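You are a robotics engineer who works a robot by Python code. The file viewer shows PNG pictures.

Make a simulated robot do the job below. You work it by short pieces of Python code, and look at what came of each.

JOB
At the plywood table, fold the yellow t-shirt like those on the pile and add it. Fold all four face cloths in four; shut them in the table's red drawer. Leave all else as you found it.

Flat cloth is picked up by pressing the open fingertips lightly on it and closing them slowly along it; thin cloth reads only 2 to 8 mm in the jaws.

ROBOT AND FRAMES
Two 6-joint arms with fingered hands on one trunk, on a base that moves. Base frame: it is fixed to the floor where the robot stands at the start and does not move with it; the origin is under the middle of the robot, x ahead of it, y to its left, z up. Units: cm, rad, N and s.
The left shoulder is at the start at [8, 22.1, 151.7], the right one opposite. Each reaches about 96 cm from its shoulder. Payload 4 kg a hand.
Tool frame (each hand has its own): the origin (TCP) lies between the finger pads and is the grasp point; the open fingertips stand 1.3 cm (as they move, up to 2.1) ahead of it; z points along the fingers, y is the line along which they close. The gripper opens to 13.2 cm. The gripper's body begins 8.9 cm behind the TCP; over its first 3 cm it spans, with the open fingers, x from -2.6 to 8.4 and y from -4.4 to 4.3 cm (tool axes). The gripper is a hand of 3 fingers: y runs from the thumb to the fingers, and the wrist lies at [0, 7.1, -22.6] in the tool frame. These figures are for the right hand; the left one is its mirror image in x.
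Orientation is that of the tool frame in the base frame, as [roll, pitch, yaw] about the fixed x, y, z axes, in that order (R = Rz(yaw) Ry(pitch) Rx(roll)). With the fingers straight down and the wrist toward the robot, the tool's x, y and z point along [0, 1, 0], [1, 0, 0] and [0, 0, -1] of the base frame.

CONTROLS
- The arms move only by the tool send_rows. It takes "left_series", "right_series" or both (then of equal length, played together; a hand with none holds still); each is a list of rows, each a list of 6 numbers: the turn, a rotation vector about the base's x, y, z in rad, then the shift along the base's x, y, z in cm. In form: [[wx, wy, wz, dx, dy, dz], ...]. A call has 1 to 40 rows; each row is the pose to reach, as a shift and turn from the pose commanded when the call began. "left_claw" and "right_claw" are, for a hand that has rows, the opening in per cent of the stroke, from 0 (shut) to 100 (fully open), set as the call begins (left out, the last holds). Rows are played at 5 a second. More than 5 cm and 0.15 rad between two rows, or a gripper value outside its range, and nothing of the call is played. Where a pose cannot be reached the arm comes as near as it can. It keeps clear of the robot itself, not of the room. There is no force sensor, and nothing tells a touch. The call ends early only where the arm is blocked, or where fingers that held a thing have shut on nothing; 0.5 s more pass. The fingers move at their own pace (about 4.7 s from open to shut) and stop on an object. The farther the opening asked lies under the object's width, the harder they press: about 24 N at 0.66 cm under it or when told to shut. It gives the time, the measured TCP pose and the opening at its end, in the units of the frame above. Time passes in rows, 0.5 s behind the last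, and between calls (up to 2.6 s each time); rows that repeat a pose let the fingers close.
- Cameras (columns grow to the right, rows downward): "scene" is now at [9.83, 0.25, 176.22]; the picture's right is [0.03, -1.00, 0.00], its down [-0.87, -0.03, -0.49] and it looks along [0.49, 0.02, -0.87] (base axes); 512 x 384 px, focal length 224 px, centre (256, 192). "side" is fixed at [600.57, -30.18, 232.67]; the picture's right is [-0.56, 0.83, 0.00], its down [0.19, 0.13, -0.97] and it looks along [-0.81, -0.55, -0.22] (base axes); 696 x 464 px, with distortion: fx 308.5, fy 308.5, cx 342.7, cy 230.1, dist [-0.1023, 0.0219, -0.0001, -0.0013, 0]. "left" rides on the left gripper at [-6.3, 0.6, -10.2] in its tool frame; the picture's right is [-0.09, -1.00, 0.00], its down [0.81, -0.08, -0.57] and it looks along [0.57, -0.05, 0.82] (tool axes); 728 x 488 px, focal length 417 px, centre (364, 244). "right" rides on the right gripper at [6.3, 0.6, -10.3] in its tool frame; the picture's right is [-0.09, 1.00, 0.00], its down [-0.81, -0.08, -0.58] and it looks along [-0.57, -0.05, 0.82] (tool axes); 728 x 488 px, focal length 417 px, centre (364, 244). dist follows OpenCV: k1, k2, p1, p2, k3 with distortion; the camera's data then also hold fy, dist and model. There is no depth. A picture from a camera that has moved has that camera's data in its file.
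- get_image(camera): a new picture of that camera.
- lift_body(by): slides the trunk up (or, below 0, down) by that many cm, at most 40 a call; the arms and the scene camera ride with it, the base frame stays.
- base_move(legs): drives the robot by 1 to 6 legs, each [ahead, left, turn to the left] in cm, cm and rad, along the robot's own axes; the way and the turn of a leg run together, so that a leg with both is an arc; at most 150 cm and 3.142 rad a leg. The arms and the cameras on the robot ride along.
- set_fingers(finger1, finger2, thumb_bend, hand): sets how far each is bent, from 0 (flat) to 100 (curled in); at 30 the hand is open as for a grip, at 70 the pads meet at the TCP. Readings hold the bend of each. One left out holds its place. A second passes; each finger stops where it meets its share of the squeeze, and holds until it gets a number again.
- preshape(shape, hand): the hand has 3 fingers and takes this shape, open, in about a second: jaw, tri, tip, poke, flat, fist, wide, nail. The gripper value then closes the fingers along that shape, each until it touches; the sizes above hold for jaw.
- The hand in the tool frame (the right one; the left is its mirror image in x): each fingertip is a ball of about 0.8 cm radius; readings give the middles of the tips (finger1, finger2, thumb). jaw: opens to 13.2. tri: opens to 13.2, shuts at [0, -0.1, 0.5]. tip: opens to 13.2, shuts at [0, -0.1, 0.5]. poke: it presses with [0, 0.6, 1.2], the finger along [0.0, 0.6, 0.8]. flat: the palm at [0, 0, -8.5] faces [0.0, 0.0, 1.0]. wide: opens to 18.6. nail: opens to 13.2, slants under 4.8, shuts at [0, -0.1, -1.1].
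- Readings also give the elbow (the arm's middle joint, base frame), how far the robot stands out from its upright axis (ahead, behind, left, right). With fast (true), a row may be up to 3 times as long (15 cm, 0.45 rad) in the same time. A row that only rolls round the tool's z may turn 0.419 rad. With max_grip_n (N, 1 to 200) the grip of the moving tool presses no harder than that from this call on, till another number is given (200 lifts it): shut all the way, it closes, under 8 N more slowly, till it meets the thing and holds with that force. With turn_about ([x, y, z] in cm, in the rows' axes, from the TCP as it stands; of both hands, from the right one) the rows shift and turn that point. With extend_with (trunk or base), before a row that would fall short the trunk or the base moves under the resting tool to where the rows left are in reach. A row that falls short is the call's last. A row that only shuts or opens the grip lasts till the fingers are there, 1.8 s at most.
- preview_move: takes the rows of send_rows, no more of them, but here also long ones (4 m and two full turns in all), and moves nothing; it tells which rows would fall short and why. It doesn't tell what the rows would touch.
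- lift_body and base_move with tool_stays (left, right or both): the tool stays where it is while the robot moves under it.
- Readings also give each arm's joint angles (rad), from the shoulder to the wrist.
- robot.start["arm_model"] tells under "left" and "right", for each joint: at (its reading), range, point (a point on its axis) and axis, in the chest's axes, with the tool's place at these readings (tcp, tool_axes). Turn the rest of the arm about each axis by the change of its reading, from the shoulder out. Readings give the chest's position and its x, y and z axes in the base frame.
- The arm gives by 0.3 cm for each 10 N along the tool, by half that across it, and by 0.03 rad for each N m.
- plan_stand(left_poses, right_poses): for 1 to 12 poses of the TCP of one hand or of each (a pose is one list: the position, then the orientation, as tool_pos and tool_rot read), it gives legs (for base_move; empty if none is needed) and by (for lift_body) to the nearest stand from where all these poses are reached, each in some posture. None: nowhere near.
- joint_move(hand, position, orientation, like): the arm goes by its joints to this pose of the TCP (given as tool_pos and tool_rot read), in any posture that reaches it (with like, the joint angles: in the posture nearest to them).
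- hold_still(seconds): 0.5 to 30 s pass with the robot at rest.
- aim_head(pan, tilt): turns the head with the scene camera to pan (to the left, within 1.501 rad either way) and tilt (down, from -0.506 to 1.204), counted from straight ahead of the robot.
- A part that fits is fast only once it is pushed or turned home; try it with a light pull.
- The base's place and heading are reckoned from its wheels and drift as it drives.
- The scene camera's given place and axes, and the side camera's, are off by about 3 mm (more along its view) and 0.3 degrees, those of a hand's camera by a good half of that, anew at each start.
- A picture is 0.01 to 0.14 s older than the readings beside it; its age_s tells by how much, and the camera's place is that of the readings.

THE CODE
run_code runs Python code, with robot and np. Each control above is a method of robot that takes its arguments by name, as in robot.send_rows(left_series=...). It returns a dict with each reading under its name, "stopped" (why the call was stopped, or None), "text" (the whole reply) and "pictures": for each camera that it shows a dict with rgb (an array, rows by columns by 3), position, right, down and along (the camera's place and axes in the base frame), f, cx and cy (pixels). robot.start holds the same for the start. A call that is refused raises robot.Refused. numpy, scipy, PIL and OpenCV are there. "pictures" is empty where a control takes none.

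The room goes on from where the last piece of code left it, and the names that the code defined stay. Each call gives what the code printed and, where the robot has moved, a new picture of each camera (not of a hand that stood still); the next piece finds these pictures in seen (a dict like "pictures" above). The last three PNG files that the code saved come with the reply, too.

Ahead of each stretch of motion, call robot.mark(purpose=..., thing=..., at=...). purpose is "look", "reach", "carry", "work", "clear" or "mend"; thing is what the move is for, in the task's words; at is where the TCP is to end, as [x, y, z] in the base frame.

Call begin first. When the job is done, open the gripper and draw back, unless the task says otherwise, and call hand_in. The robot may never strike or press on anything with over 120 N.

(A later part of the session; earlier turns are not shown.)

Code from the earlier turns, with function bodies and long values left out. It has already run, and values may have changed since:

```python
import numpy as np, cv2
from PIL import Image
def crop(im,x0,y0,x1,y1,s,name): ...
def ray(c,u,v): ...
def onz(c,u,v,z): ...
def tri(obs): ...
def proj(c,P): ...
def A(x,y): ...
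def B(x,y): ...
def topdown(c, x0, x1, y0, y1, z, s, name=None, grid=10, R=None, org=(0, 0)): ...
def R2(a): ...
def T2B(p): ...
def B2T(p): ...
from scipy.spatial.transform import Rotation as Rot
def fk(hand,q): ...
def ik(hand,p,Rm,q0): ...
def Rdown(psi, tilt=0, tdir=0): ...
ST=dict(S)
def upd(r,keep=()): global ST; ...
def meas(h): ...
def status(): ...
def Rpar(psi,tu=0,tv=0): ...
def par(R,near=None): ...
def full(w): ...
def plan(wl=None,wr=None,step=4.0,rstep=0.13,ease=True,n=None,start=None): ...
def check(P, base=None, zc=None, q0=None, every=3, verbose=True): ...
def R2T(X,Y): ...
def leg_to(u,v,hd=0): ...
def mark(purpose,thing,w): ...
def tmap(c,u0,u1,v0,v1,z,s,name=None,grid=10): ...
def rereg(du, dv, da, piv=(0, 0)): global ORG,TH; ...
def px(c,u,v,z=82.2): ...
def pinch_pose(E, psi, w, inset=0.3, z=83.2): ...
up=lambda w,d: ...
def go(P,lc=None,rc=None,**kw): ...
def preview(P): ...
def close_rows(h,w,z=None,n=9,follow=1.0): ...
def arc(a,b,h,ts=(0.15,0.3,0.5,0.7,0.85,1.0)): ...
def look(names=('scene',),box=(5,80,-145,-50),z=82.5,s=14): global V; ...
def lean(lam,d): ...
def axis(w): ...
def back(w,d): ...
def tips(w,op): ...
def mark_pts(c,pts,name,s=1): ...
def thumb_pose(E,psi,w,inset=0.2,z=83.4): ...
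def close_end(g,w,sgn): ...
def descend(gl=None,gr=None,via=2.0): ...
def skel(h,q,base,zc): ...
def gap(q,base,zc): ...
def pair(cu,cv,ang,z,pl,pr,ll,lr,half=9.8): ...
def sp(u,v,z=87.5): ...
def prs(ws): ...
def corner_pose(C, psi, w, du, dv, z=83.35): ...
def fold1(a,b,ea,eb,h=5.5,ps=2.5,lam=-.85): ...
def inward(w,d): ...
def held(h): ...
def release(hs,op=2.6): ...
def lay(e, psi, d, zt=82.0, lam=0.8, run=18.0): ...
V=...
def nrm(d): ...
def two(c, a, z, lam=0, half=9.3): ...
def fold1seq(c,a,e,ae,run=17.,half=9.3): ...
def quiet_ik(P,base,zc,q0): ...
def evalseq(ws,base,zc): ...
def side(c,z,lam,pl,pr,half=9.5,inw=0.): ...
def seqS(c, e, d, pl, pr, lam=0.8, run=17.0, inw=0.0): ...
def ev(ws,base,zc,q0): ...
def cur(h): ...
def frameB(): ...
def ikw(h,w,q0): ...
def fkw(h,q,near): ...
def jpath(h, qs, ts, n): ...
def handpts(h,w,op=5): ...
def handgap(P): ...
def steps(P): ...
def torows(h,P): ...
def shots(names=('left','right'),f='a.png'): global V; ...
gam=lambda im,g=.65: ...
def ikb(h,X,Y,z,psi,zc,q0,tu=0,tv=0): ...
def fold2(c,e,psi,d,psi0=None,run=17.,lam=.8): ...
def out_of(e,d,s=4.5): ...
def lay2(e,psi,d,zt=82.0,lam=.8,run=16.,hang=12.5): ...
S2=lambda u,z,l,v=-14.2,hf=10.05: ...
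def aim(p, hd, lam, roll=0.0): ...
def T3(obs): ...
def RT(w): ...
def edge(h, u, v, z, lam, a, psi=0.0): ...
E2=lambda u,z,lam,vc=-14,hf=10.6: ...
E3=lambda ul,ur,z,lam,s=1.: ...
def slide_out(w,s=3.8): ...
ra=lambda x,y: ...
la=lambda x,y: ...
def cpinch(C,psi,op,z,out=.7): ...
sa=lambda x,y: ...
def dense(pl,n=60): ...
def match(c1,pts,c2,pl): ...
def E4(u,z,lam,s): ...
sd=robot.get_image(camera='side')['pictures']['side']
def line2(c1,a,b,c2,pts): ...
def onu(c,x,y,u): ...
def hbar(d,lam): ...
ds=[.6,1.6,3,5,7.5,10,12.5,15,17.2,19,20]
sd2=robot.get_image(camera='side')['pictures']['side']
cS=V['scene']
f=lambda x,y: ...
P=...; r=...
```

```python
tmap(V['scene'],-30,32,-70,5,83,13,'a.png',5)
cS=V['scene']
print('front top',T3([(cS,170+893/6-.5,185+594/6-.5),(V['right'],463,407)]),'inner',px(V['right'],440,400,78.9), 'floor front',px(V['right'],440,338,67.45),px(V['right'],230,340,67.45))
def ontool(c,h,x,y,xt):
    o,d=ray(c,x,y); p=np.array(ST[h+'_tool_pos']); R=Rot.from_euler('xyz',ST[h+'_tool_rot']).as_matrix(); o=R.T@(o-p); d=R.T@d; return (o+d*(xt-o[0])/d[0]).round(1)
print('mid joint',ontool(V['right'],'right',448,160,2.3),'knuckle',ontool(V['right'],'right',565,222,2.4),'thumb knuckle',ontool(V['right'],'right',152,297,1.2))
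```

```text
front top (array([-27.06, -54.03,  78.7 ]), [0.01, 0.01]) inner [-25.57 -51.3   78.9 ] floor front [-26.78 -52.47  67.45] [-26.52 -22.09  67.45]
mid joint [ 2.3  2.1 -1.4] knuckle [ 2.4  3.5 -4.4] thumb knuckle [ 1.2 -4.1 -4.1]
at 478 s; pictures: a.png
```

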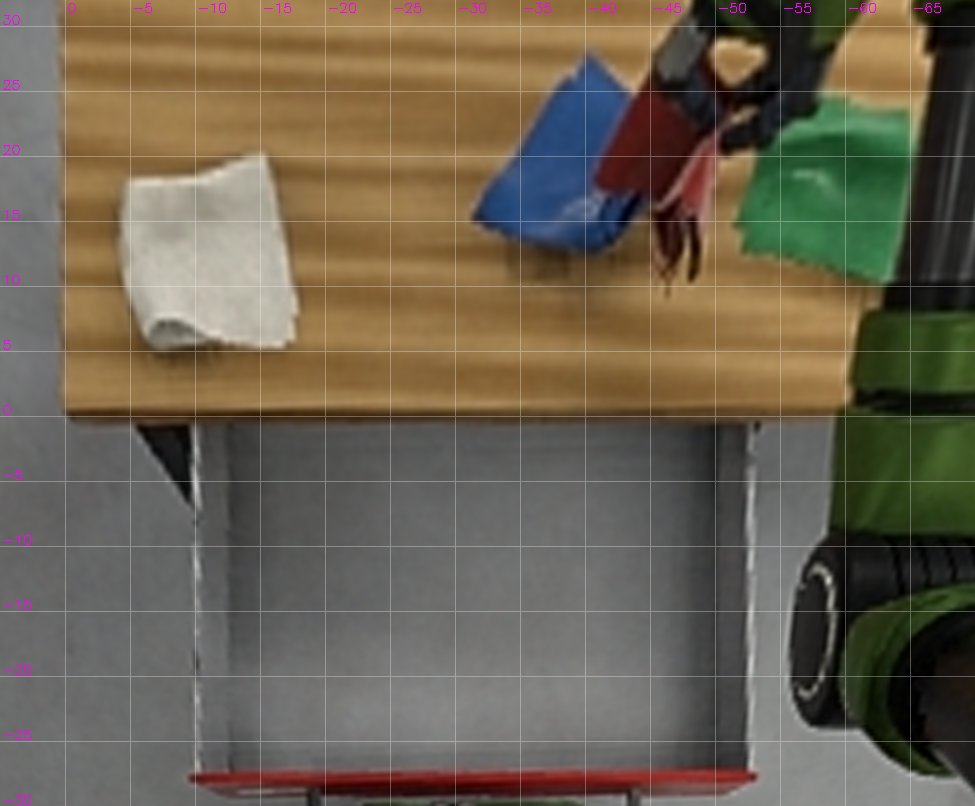

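```python
ZF=67.45
def boxes(fr=-26.6):
    return {'table':((.6,77),(-180,.6),(78.8,82)),'wallL':((fr,20),(-9.1,-8.6),(66.7,77.8)),'wallR':((fr,20),(-53.8,-53.3),(66.7,77.8)),
            'front':((fr-1.1,fr),(-54.2,-8.3),(66.7,79)),'floor':((fr,20),(-53.8,-8.6),(66.7,ZF)),'bar':((fr-5.1,fr-3.7),(-45.5,-16.8),(72.2,73.6))}
def spheres(h,w,op):
    sx=1 if h=='right' else -1; a=op/2; L=[]
    for x in (1.2,-1.2): L+=[(x,a+.85,.5,.8),(x,2.1+a*.9,-1.5,1.0),(x,3.5+a*.6,-4.4,1.25),(x,3.2+a*.2,-7.5,1.3)]
    L+=[(0,-a-.9,.4,.8),(0,-2.3-a*.9,-1.4,1.),(0,-4.1-a*.6,-4.1,1.25),(0,-3.2-a*.2,-7.5,1.3)]
    L+=[(0,0,-11.5,4.2),(6.4*sx,.6,-10.6,2.3),(3.5*sx,.6,-12,1.3),(0,2.4,-15.5,4.5),(0,4.8,-19,4.5),(0,7.1,-22.6,6.8)]
    L=np.array(L); return np.asarray(w[:3])+L[:,:3]@RT(w).T,L[:,3]
def clear(h,A,op,fr=-26.6,skip=()):
    res={}
    for i,w in enumerate(np.atleast_2d(A)):
        C,r=spheres(h,w,op)
        for k,b in boxes(fr).items():
            if k in skip: continue
            b=np.array(b); d=np.linalg.norm(np.maximum(0,np.maximum(b[:,0]-C,C-b[:,1])),axis=1)-r; j=int(d.argmin())
            if k not in res or d[j]<res[k][0]: res[k]=(round(float(d[j]),1),i,j)
    print(h,'clear',res)
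def hgap(P,ol=3,orr=3):
    o=[]
    for a,b in zip(P['left'],P['right']):
        A,ra=spheres('left',a,ol); Bc,rb=spheres('right',b,orr); o.append((np.linalg.norm(A[:,None]-Bc[None],axis=2)-ra[:,None]-rb[None]).min())
    return np.round(o,0)
def layd(u,v,s,tu=.18,lam=.55,zf=ZF,run=13.5,hang=12.2,end=3.0):
    # s=+1: the hand travels to the left, s=-1: to the right
    return [np.r_[u,v-s*d,zf+z,s*1.57,tu,-s*l*lam] for d,z,l in ((run,hang,.8),(run*.74,hang*.7,1.05),(run*.36,end+1.7,1.05),(0,end,1.))]
Lr=layd(-7.4,-43,-1)
WR=[np.r_[0,-40,99,-1.56,.12,.2],np.r_[-7.6,-31,92,-1.57,.18,.35]]+Lr
Pr=plan(None,WR,step=3.2); check(Pr,every=3); clear('right',Pr['right'],2.5)
```

```text
r 0 [  8.51 -45.82 100.91  -1.56   0.08   0.06] [ 0.02  0.32  1.76  0.82 -1.9   1.86] e 0.00 m 0.10
r 3 [  1.77 -41.47  99.62  -1.56   0.11   0.17] [-0.02  0.12  1.97  0.9  -1.81  1.91] e 0.00 m 0.19
r 6 [ -4.41 -35.44  96.64  -1.57   0.15   0.27] [-0.15 -0.09  2.08  0.93 -1.59  1.88] e 0.00 m 0.42
r 9 [ -7.58 -30.58  90.27  -1.57   0.18   0.37] [-0.27 -0.21  1.96  0.99 -1.31  1.73] e 0.00 m 0.60
r 12 [ -7.41 -29.54  81.17  -1.57   0.18   0.42] [-0.27 -0.19  1.65  1.14 -1.17  1.45] e 0.00 m 0.84
r 15 [ -7.4  -34.84  74.39  -1.57   0.18   0.58] [-0.01 -0.12  1.29  1.35 -1.36  1.04] e 0.00 m 0.65
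r 18 [ -7.4  -42.01  70.69  -1.57   0.18   0.56] [ 0.22 -0.04  1.1   1.25 -1.52  0.87] e 0.00 m 0.49
r 19 [ -7.4  -43.    70.45  -1.57   0.18   0.55] [ 0.25 -0.03  1.08  1.23 -1.53  0.86] e 0.00 m 0.47
right n 20 worst 0.00 margin 0.10 maxdq 0.17 elbow z 106
right clear {'table': (1.2, 19, 13), 'wallL': (17.9, 12, 9), 'wallR': (-0.1, 19, 15), 'front': (10.9, 17, 17), 'floor': (0.5, 19, 4), 'bar': (17.9, 18, 12)}
at 478 s; pictures: none, as the robot has not moved
```

```python
Lr=layd(-7.4,-42.6,-1,lam=.48)
h0=cur('left'); b1=h0.copy(); b1[:3]-=3.5*RT(h0)[:,2]
wW=np.r_[11.2,-6.3,90.5,1.62,0,-.1]
WL=[b1,np.r_[-32.5,-26,83,.1,.6,0],np.r_[-25,-15,90,.5,.5,-.05],np.r_[-8,-6,93,1.1,.3,-.1],np.r_[6,-5.5,93,1.5,.08,-.1],wW]
Pl=plan(WL,None,step=4.2,rstep=.13); N=len(Pl['left']); print(N)
WR=[np.r_[0,-41,99,-1.56,.12,.2],np.r_[-7.6,-31.5,92,-1.57,.18,.33]]+Lr
Pr=plan(None,WR,step=3.2); print(len(Pr['right']))
check(Pl,every=3); clear('left',Pl['left'],3.8); clear('right',Pr['right'],2.5)
def pad(A,n,front=0): return np.vstack([np.repeat(A[:1],front,0),A,np.repeat(A[-1:],max(0,n-len(A)-front),0)])
n=max(N,len(Pr['right'])+5)
Pr2=plan(None,WR,step=3.2,n=n-4)
P={'left':pad(Pl['left'],n),'right':np.vstack([np.repeat([cur('right')],4,0),Pr2['right']])}
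print(hgap(P)); steps(P); preview(P)
```

```text
19
20
l 0 [-32.74 -29.5   73.21   0.     0.69   0.  ] [-1.63 -0.42  1.72  0.01 -1.31  1.62] e 0.00 m 0.24
l 3 [-32.6  -26.21  82.73   0.09   0.6    0.  ] [-1.52 -0.59  2.13  0.1  -1.48  1.58] e 0.00 m 0.35
l 6 [-27.19 -17.39  88.94   0.4    0.53  -0.04] [-0.54 -0.83  2.4   0.31 -1.54  0.84] e 0.00 m 0.16
l 9 [-18.42  -9.97  91.84   0.76   0.42  -0.08] [ 0.29 -0.55  2.35  0.52 -2.01  0.52] e 1.02 m 0.00
l 12 [-7.66 -5.98 93.    1.11  0.3  -0.1 ] [ 0.33 -0.21  2.1   0.73 -2.01  0.98] e 3.21 m 0.00
l 15 [ 3.77 -5.52 93.    1.44  0.12 -0.1 ] [ 0.29  0.19  1.7   0.85 -2.    1.43] e 0.00 m 0.01
l 18 [11.2  -6.3  90.5   1.62  0.   -0.1 ] [ 0.23  0.41  1.31  0.81 -1.81  1.56] e 0.00 m 0.19
left n 19 worst 3.37 margin 0.00 maxdq 0.50 elbow z 106
left clear {'table': (6.9, 18, 4), 'wallL': (11.8, 18, 8), 'wallR': (19.4, 0, 13), 'front': (1.8, 0, 0), 'floor': (7.2, 0, 0), 'bar': (0.2, 0, 0)}
right clear {'table': (1.2, 18, 13), 'wallL': (17.3, 12, 9), 'wallR': (0.8, 19, 15), 'front': (11.1, 17, 17), 'floor': (0.6, 19, 4), 'bar': (17.9, 18, 12)}
[45. 45. 44. 42. 41. 39. 34. 30. 26. 23. 21. 20. 17. 15. 16. 18. 21. 23. 26. 28. 30. 32. 35. 36. 37.]
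left max step 4.07 cm 0.130 rad
right max step 2.89 cm 0.068 rad
left hand would fall short: row 9, 10, 11, 12, 13, 14, 15, 16, 17, 18, 19, 20 (row 9: the arm would meet the robot's body; short by 0.4 cm and 0.017 rad; another posture of the arm reaches the last pose; with extend_with the robot looks for a place from which the rows are in reach)
at 478 s; pictures: scene, side
```

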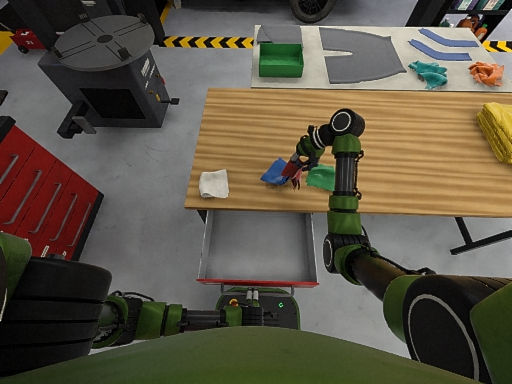

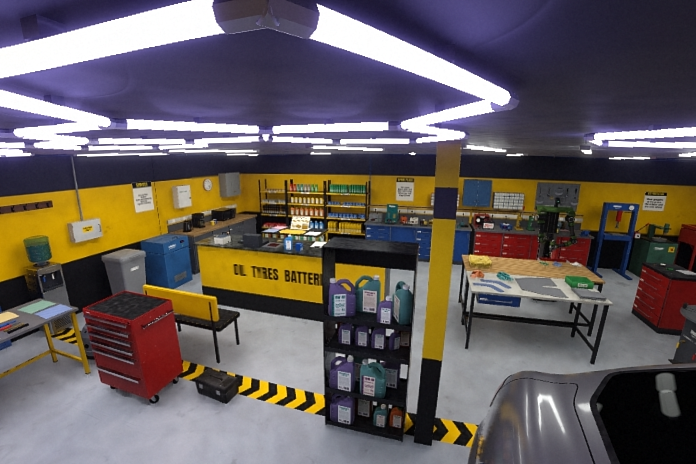

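```python
wW=np.r_[11.0,-6.3,89.5,1.62,0,-.1]
WL=[b1,np.r_[-32,-28,81.5,.08,.66,0],np.r_[-23,-22,85,.5,.62,-.05],np.r_[-8,-12.5,88,1.1,.48,-.1],np.r_[4,-7.5,90,1.5,.2,-.1],wW]
Pl=plan(WL,None,step=3.6,rstep=.12); N=len(Pl['left']); print(N)
check(Pl,every=2); clear('left',Pl['left'],3.8)
n=23
Pl=plan(WL,None,step=3.6,rstep=.12,n=n); Pr2=plan(None,WR,step=3.2,n=n)
P={'left':Pl['left'],'right':Pr2['right']}
print(hgap(P)); steps(P); preview(P)
```

```text
20
l 0 [-32.63 -29.5   73.07   0.     0.69   0.  ] [-1.63 -0.42  1.72  0.01 -1.3   1.62] e 0.00 m 0.24
l 2 [-33.35 -29.04  78.44   0.02   0.68   0.  ] [-1.65 -0.48  1.92  0.02 -1.43  1.66] e 0.00 m 0.22
l 4 [-29.55 -26.3   83.1    0.19   0.65  -0.01] [-1.39 -0.61  2.13  0.07 -1.4   1.52] e 0.00 m 0.43
l 6 [-24.61 -23.05  84.58   0.43   0.63  -0.04] [-0.9  -0.7   2.21  0.22 -1.29  1.18] e 0.00 m 0.36
l 8 [-19.21 -19.46  85.92   0.66   0.59  -0.07] [-0.32 -0.66  2.22  0.45 -1.42  0.79] e 0.00 m 0.35
l 10 [-13.51 -15.67  87.03   0.89   0.54  -0.09] [ 0.05 -0.51  2.17  0.61 -1.63  0.71] e 0.00 m 0.37
l 12 [ -7.52 -12.26  88.09   1.12   0.47  -0.1 ] [ 0.21 -0.32  2.06  0.73 -1.76  0.87] e 0.00 m 0.25
l 14 [-1.96 -9.56 89.31  1.32  0.36 -0.1 ] [ 0.26 -0.12  1.92  0.81 -1.81  1.13] e 0.00 m 0.19
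l 16 [ 4.01 -7.5  90.    1.5   0.2  -0.1 ] [ 0.26  0.11  1.7   0.83 -1.83  1.38] e 0.00 m 0.18
l 18 [ 9.83 -6.44 89.64  1.6   0.03 -0.1 ] [ 0.24  0.35  1.38  0.81 -1.81  1.52] e 0.00 m 0.20
l 19 [11.   -6.3  89.5   1.62  0.   -0.1 ] [ 0.23  0.4   1.3   0.81 -1.8   1.54] e 0.00 m 0.21
left n 20 worst 0.00 margin 0.18 maxdq 0.30 elbow z 106
left clear {'table': (5.9, 19, 4), 'wallL': (8.6, 11, 0), 'wallR': (19.4, 0, 13), 'front': (1.7, 0, 0), 'floor': (7.1, 0, 0), 'bar': (0.0, 0, 0)}
[44. 43. 39. 35. 31. 28. 24. 21. 16. 12.  9.  8.  9.  8.  9. 11. 15. 20. 24. 29. 33. 35. 37.]
left max step 3.05 cm 0.106 rad
right max step 2.62 cm 0.075 rad
every row is in reach
at 478 s; pictures: scene, side
```

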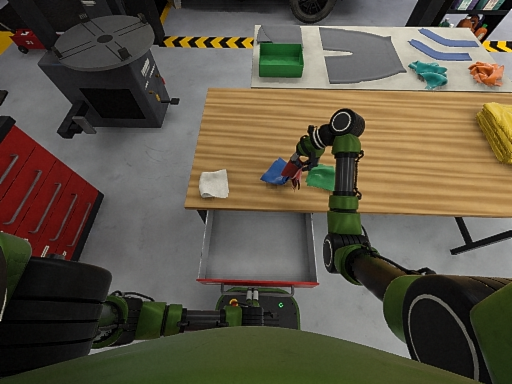

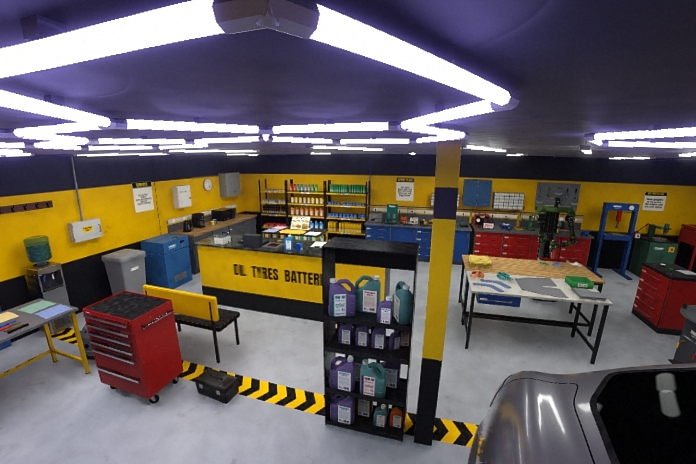

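```python
b1=h0.copy(); b1[:3]+=-3.3*RT(h0)[:,2]+.7*RT(h0)[:,1]
WL[0]=b1
Pl=plan(WL,None,step=3.6,rstep=.12,n=21); Pr2=plan(None,WR,step=3.2,n=21)
P={'left':pad(Pl['left'],27),'right':np.vstack([np.repeat([cur('right')],6,0),Pr2['right']])}
print(hgap(P)); clear('left',P['left'],4.0)
if preview(P):
    mark('clear','red drawer',b1); release(('left',),4.0)
    mark('carry','red face cloth',Lr[-1]); go(P); status(); print(held('right'))
    shots(('right','left')); tmap(V['scene'],-30,10,-60,-5,68,16,'b.png',5)
```

```text
[44. 45. 44. 42. 41. 40. 37. 33. 28. 24. 20. 17. 15. 15. 13. 13. 14. 16. 20. 23. 25. 28. 30. 32. 34. 36. 37.]
left clear {'table': (5.9, 20, 4), 'wallL': (8.7, 12, 0), 'wallR': (19.2, 0, 13), 'front': (1.4, 0, 0), 'floor': (7.1, 0, 0), 'bar': (0.3, 0, 0)}
every row is in reach
open [4.19]
t 485.7 base(T) [-48.52 -31.32] 0.005 chest z 143.51
left T [10.95 -6.28 89.48] psi 1.62 tilt [ 0.  -0.1] w 4.16 dz cmd -0.02 q [ 0.24  0.4   1.31  0.81 -1.8   1.53]
right T [ -7.49 -42.64  70.51] psi -1.57 tilt [0.18 0.48] w 0.0 dz cmd 0.06 q [ 0.2  -0.07  1.17  1.2  -1.47  0.91]
[0.15 0.18]
at 486 s; pictures: scene, right, left, side, a.png, b.png
```

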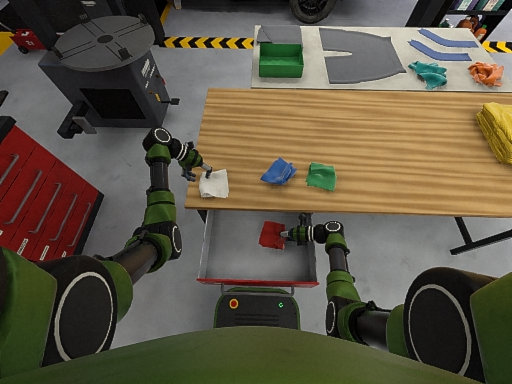

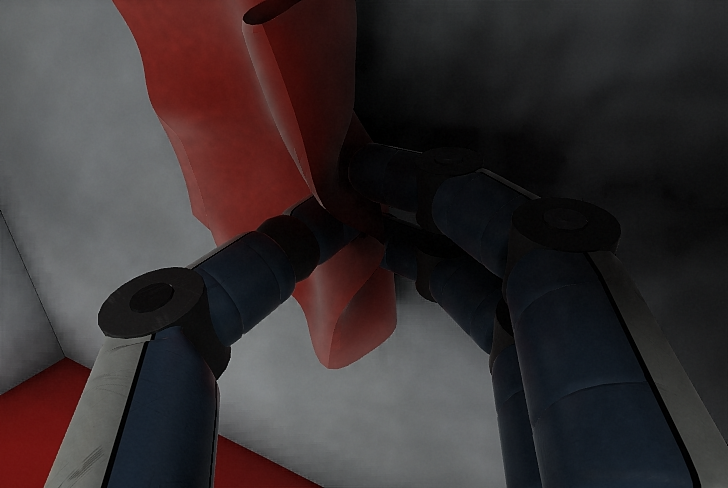

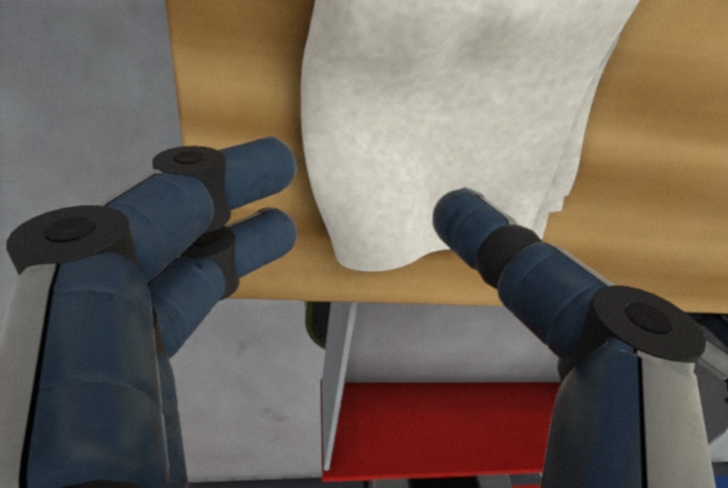

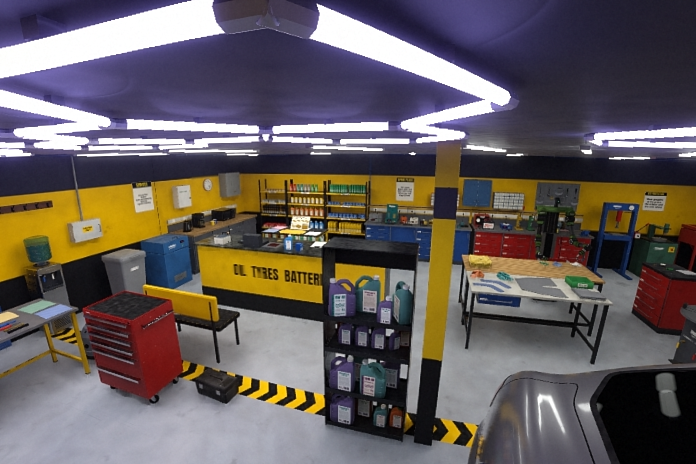

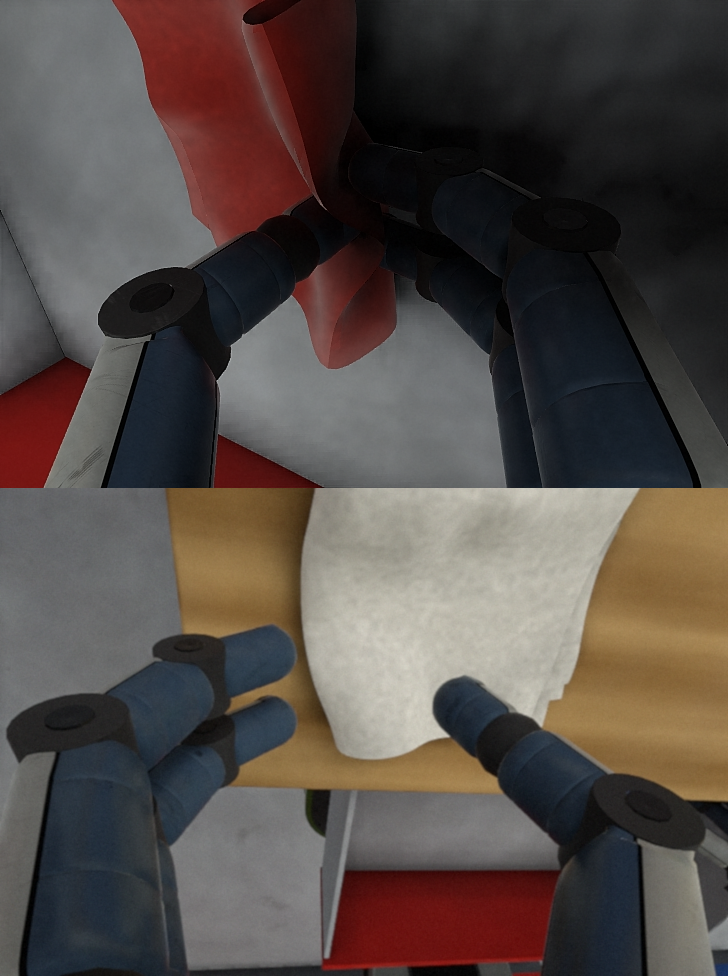

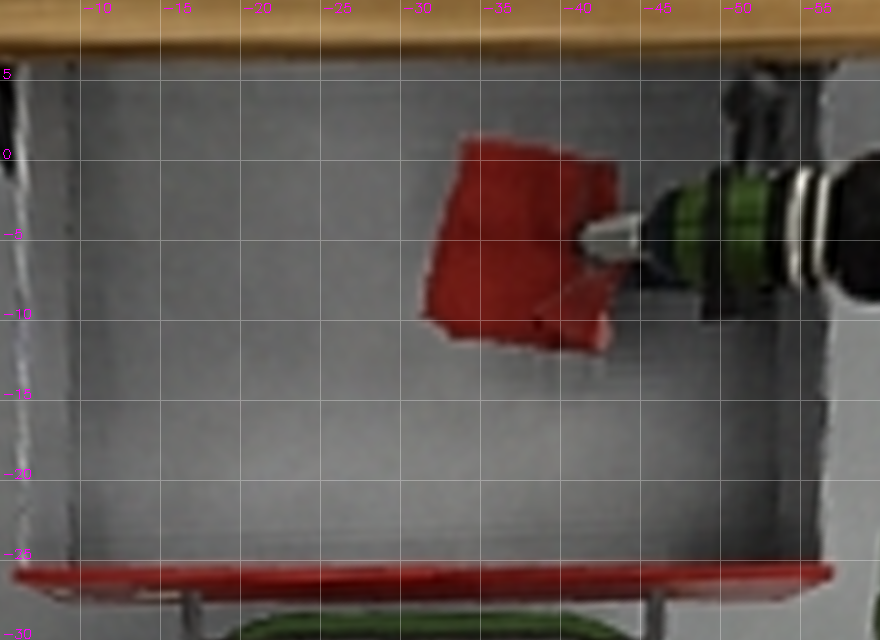

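```python
cS=V['scene']; cW=V['left']
tmap(cS,2,32,-72,-27,83,22,'a.png',5); tmap(cW,0,22,-22,3,83.4,30,'b.png',2)
print([px(cW,*p,83.3).round(1) for p in ((312,20),(300,90),(305,160),(320,220),(337,260))])
```

```text
[array([15.1, -4.5, 83.3]), array([12.7, -4.2, 83.3]), array([ 9.9, -4.6, 83.3]), array([ 7. , -5.4, 83.3]), array([ 4.8, -6.4, 83.3])]
at 486 s; pictures: a.png, b.png
```

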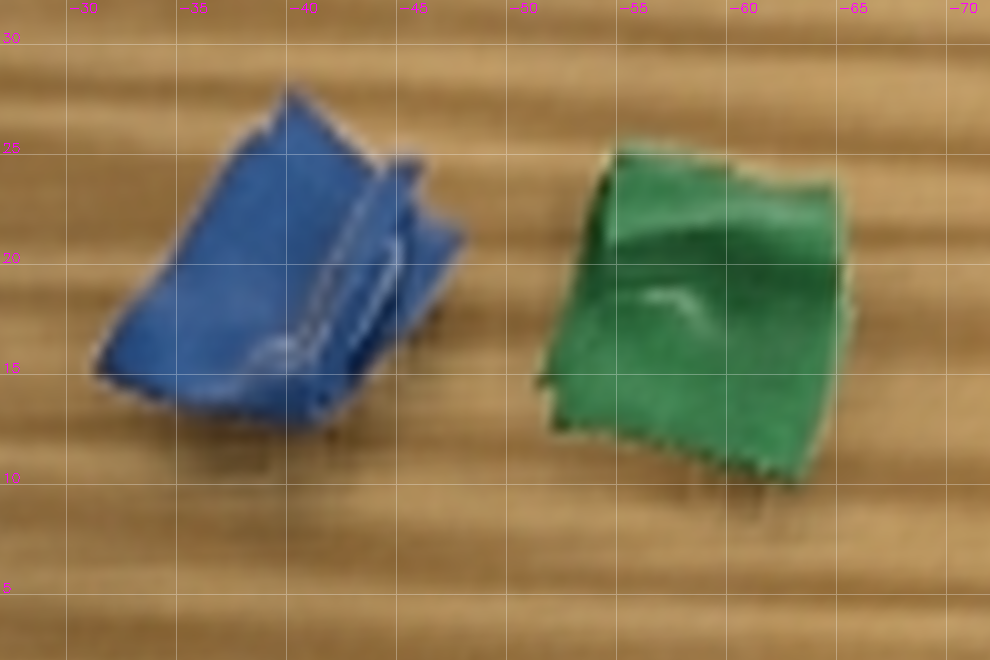

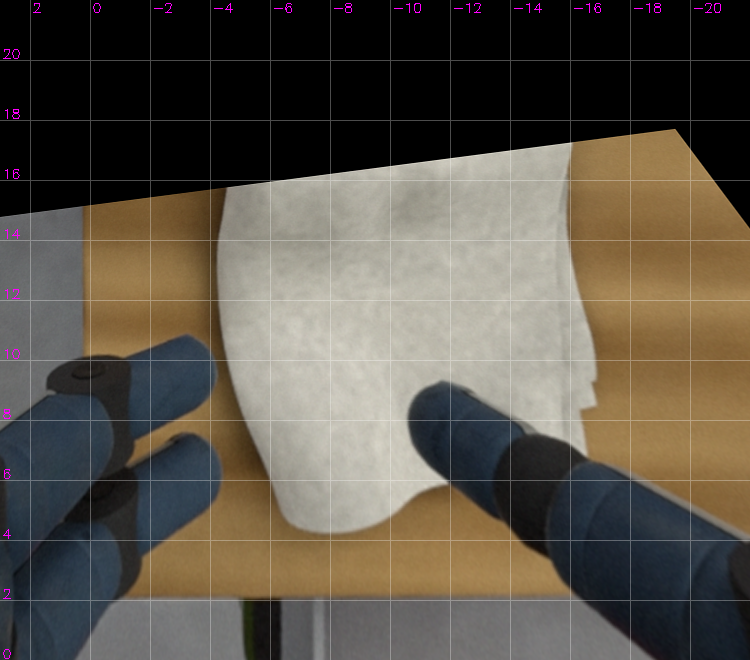

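```python
wWp=np.r_[11.6,-6.25,83.5,1.70,lean(.1,1.70+np.pi)]
PA=plan([wWp],None,step=2.2); PA['right']=np.repeat([cur('right')],len(PA['left']),0)
r0=cur('right')
def exitd(w,s,tu=.18):
    u,v,z=w[:3]
    return [np.r_[u,v+s*1.9,z,w[3],tu,-s*.37],np.r_[u,v+s*3.5,z+.8,w[3],tu,-s*.22],np.r_[u-.3,v+s*4,z+6,w[3],tu,-s*.15]]
wG=np.r_[16.2,-63,89.5,-1.72,lean(.1,-1.72+np.pi)]
WR=exitd(r0,-1)+[np.r_[-7,-49,85,-1.6,.22,.12],np.r_[1,-55,90,-1.66,.2,.1],wG]
PB=plan(None,WR,step=3.2); check(PB,every=3); clear('right',PB['right'],2.4); check(PA,verbose=False)
PB['left']=np.repeat([wWp],len(PB['right']),0); print(PB['right'][:6])
preview({h:np.vstack([PA[h],PB[h]]) for h in PA})
```

```text
r 0 [ -7.4  -43.41  70.45  -1.57   0.18   0.44] [ 0.21 -0.08  1.2   1.15 -1.46  0.93] e 0.00 m 0.55
r 3 [ -7.6  -46.4   74.07  -1.57   0.18   0.17] [ 0.13 -0.19  1.54  0.9  -1.4   1.19] e 0.00 m 0.60
r 6 [ -7.31 -48.17  83.11  -1.59   0.21   0.13] [ 0.17 -0.25  1.87  0.85 -1.56  1.36] e 0.00 m 0.45
r 9 [ -2.6  -52.68  89.06  -1.64   0.21   0.1 ] [ 0.26 -0.11  1.92  0.85 -1.72  1.48] e 0.00 m 0.28
r 12 [  5.16 -57.51  89.99  -1.68   0.17   0.1 ] [ 0.32  0.14  1.67  0.85 -1.77  1.5 ] e 0.00 m 0.24
r 15 [ 13.39 -61.75  89.71  -1.71   0.06   0.1 ] [ 0.33  0.46  1.22  0.81 -1.75  1.49] e 0.00 m 0.26
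r 17 [ 16.2  -63.    89.5   -1.72   0.01   0.1 ] [ 0.33  0.59  0.99  0.79 -1.71  1.46] e 0.00 m 0.30
right n 18 worst 0.00 margin 0.24 maxdq 0.18 elbow z 106
right clear {'table': (1.2, 0, 13), 'wallL': (30.4, 0, 10), 'wallR': (0.7, 3, 2), 'front': (11.7, 0, 17), 'floor': (0.7, 0, 4), 'bar': (18.0, 0, 12)}
left n 5 worst 0.00 margin 0.23 maxdq 0.06 elbow z 111
right n 5 worst 0.00 margin 0.54 maxdq 0.00 elbow z 106
[[ -7.4  -43.41  70.45  -1.57   0.18   0.44]
 [ -7.4  -44.7   70.46  -1.57   0.18   0.35]
 [ -7.4  -46.02  71.12  -1.57   0.18   0.23]
 [ -7.6  -46.4   74.07  -1.57   0.18   0.17]
 [ -7.69 -46.7   77.13  -1.57   0.18   0.15]
 [ -7.57 -47.31  80.16  -1.58   0.19   0.13]]
every row is in reach
at 486 s; pictures: scene, side
```

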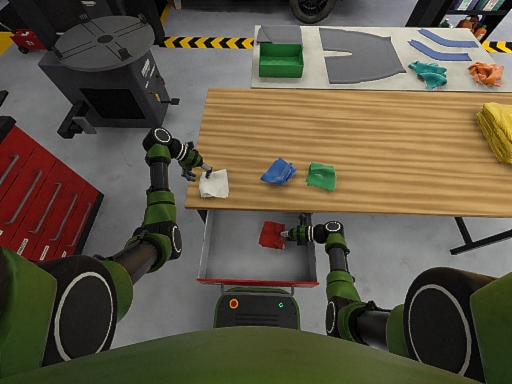

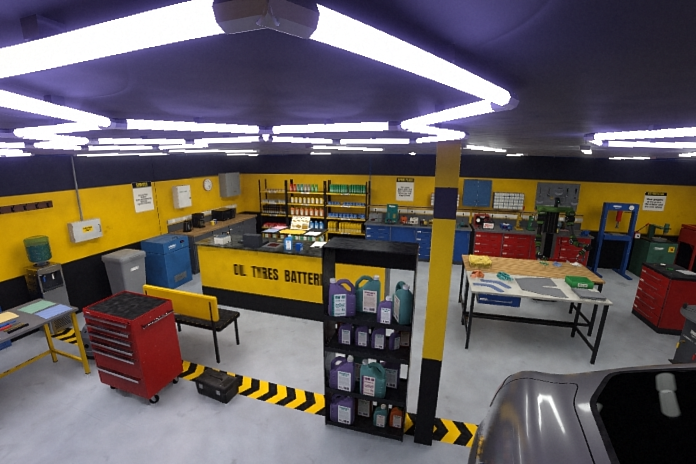

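```python
mark('reach','white face cloth',wWp); go(PA,rc=2.3/.132); status(); shots(('right','left'))
```

```text
t 487.3 base(T) [-48.52 -31.32] 0.005 chest z 143.52
left T [11.58 -6.17 83.67] psi 1.70 tilt [ 0.01 -0.1 ] w 4.13 dz cmd 0.17 q [ 0.24  0.41  1.12  0.79 -1.62  1.46]
right T [ -7.54 -42.63  70.53] psi -1.57 tilt [0.19 0.48] w 2.35 dz cmd 0.08 q [ 0.2  -0.07  1.17  1.2  -1.47  0.91]
at 487 s; pictures: scene, right, left, side, a.png
```

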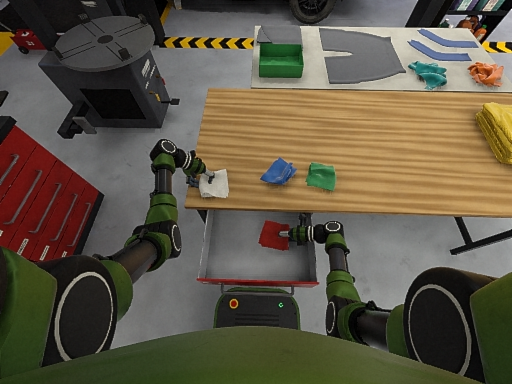

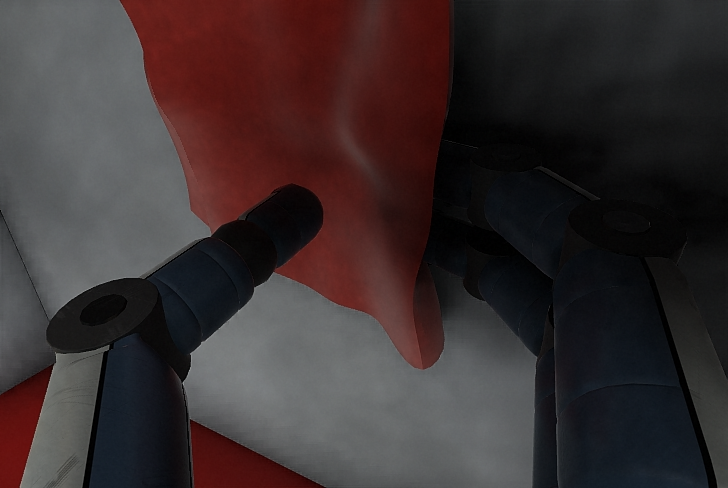

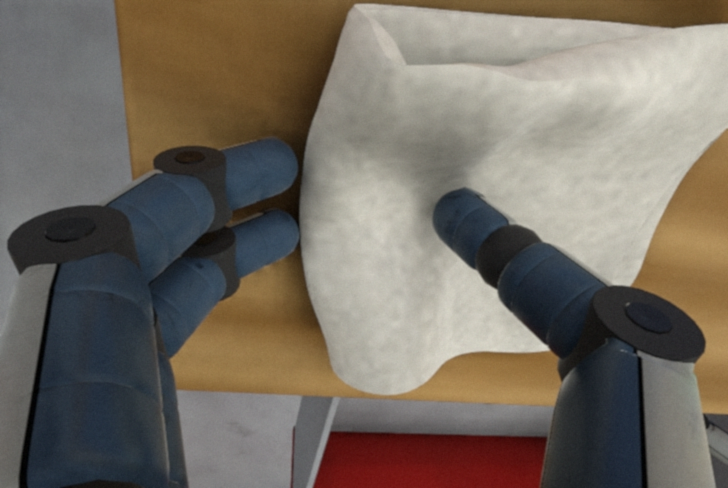

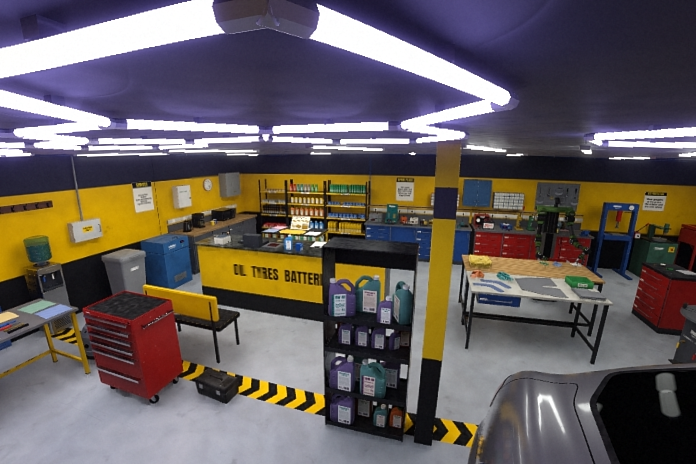

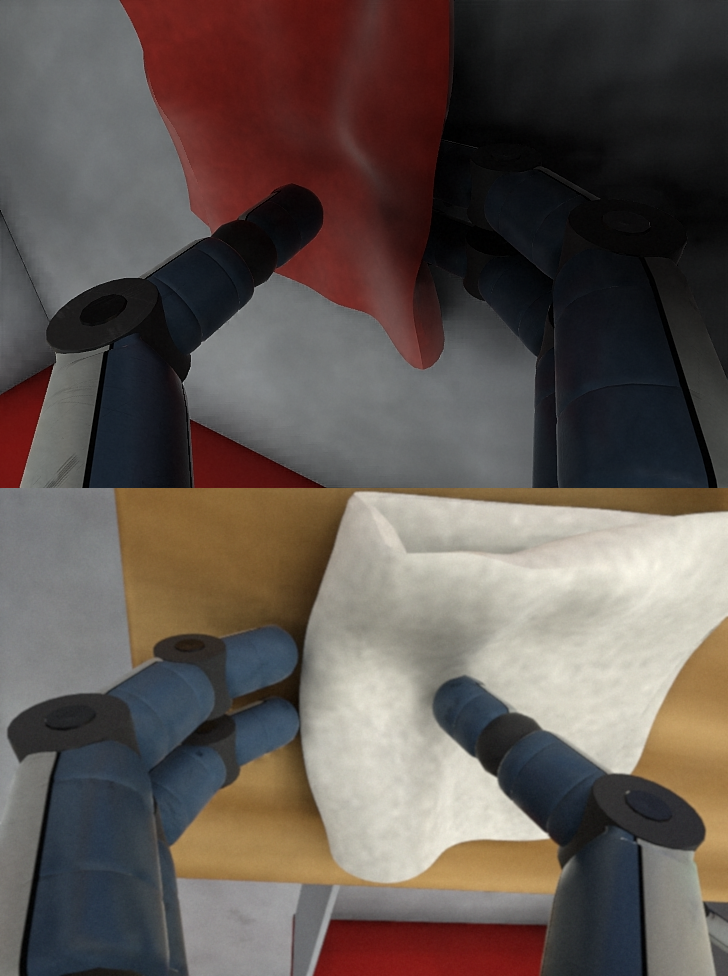

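```python
mark('clear','red face cloth',WR[2]); P1={h:A[:5] for h,A in PB.items()}; go(P1,lc=0)
mark('reach','green face cloth',wG); go({h:A[5:] for h,A in PB.items()},rc=4.1/.132); status(); print(held('left'))
shots(('right','left')); tmap(V['scene'],-30,28,-70,0,68.3,14,'b.png',5)
```

```text
t 492.3 base(T) [-48.52 -31.32] 0.005 chest z 143.51
left T [11.63 -6.3  83.74] psi 1.70 tilt [ 0.01 -0.1 ] w 0.0 dz cmd 0.24 q [ 0.24  0.41  1.13  0.8  -1.62  1.47]
right T [ 16.11 -63.08  89.52] psi -1.72 tilt [0.01 0.1 ] w 4.08 dz cmd 0.02 q [ 0.33  0.58  1.01  0.8  -1.71  1.46]
[0.47 0.5 ]
at 492 s; pictures: scene, right, left, side, a.png, b.png
```

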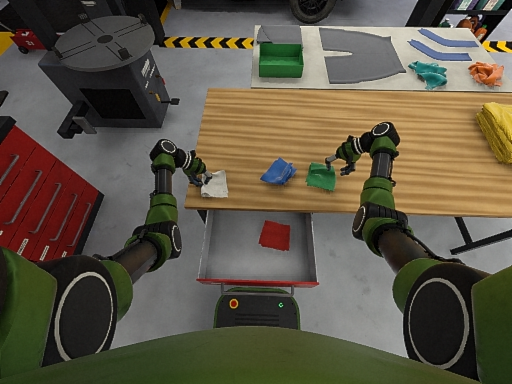

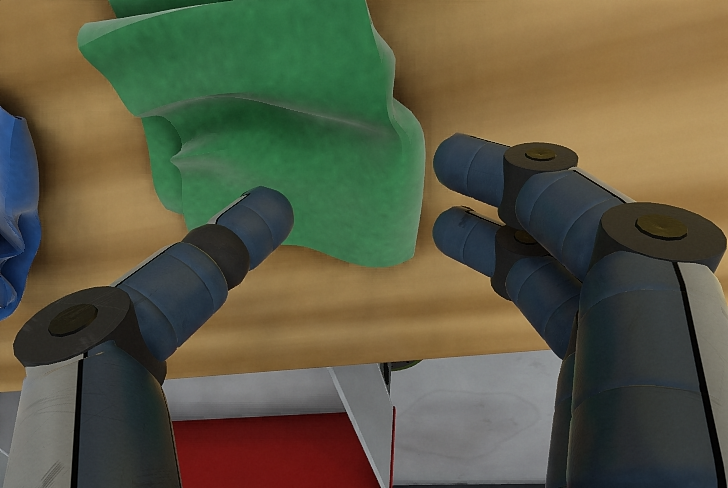

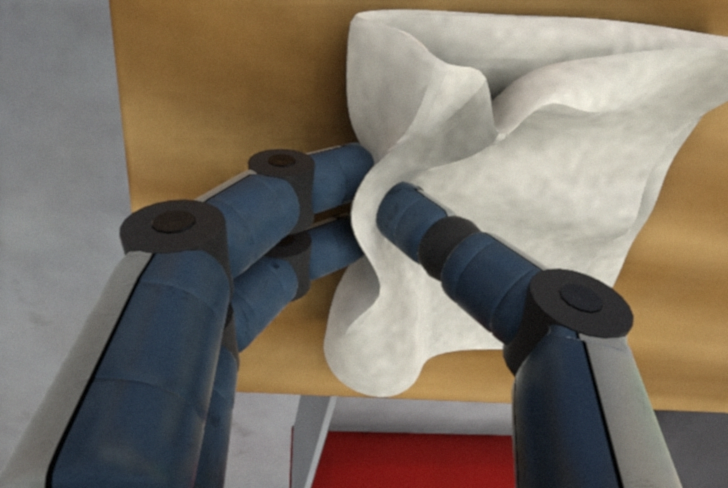

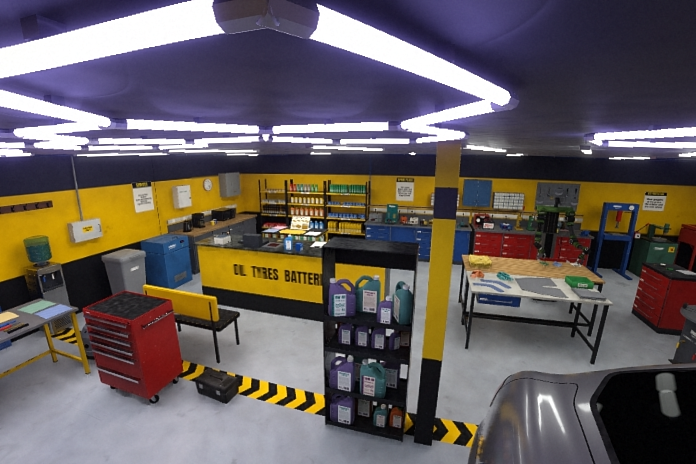

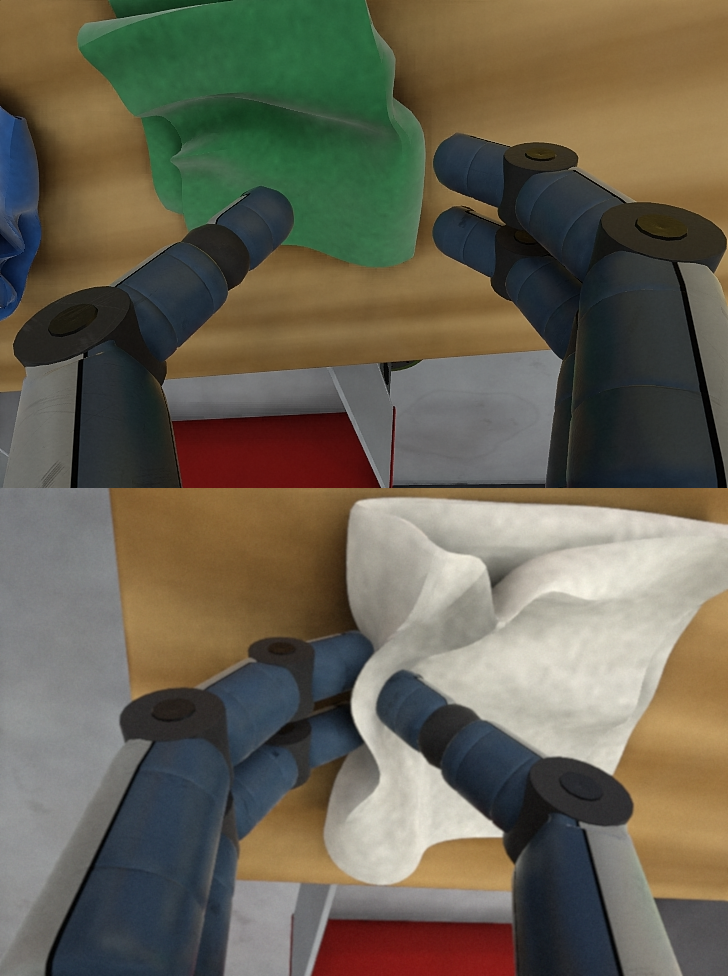

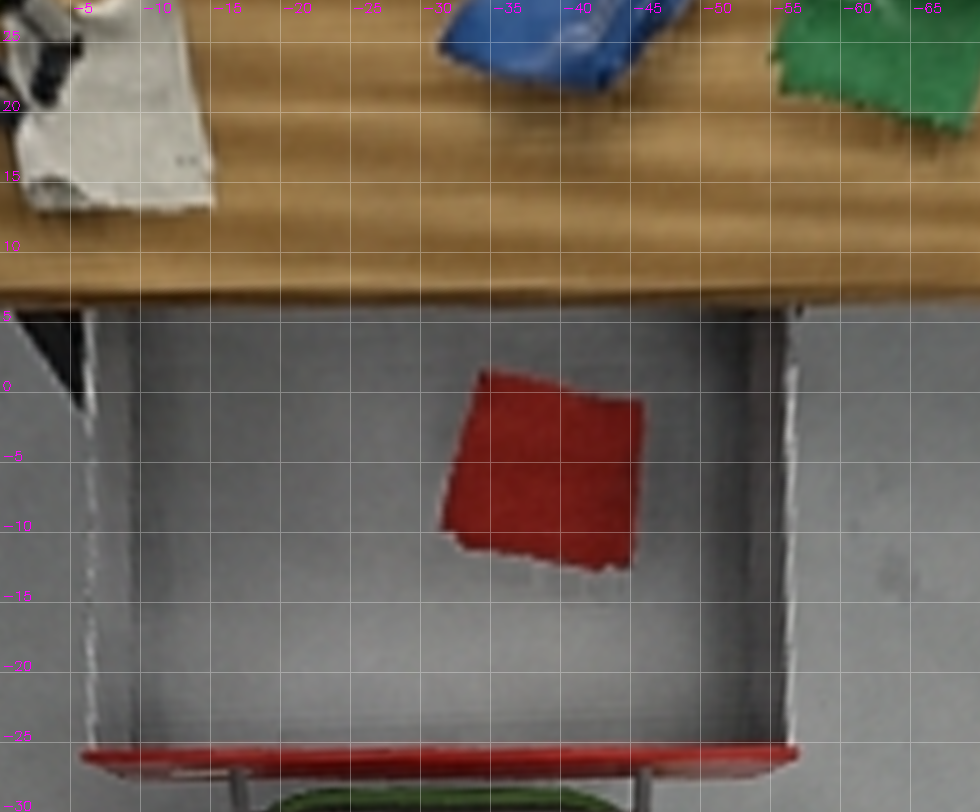

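```python
cGr=V['right']; cS=V['scene']
crop(gam(cGr['rgb'],.8),0,0,460,330,2.5,'a.png'); crop(cS['rgb'],255,150,350,200,12,'b.png'); tmap(cGr,5,28,-70,-46,83.2,36,'c.png',2)
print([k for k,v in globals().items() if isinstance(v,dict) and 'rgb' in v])
```

```text
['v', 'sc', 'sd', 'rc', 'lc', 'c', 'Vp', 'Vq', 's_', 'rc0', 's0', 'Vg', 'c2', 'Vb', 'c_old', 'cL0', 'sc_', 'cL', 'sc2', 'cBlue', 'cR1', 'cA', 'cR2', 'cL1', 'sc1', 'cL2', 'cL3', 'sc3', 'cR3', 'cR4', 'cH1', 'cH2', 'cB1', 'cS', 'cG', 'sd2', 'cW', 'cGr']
at 492 s; pictures: a.png, b.png, c.png
```

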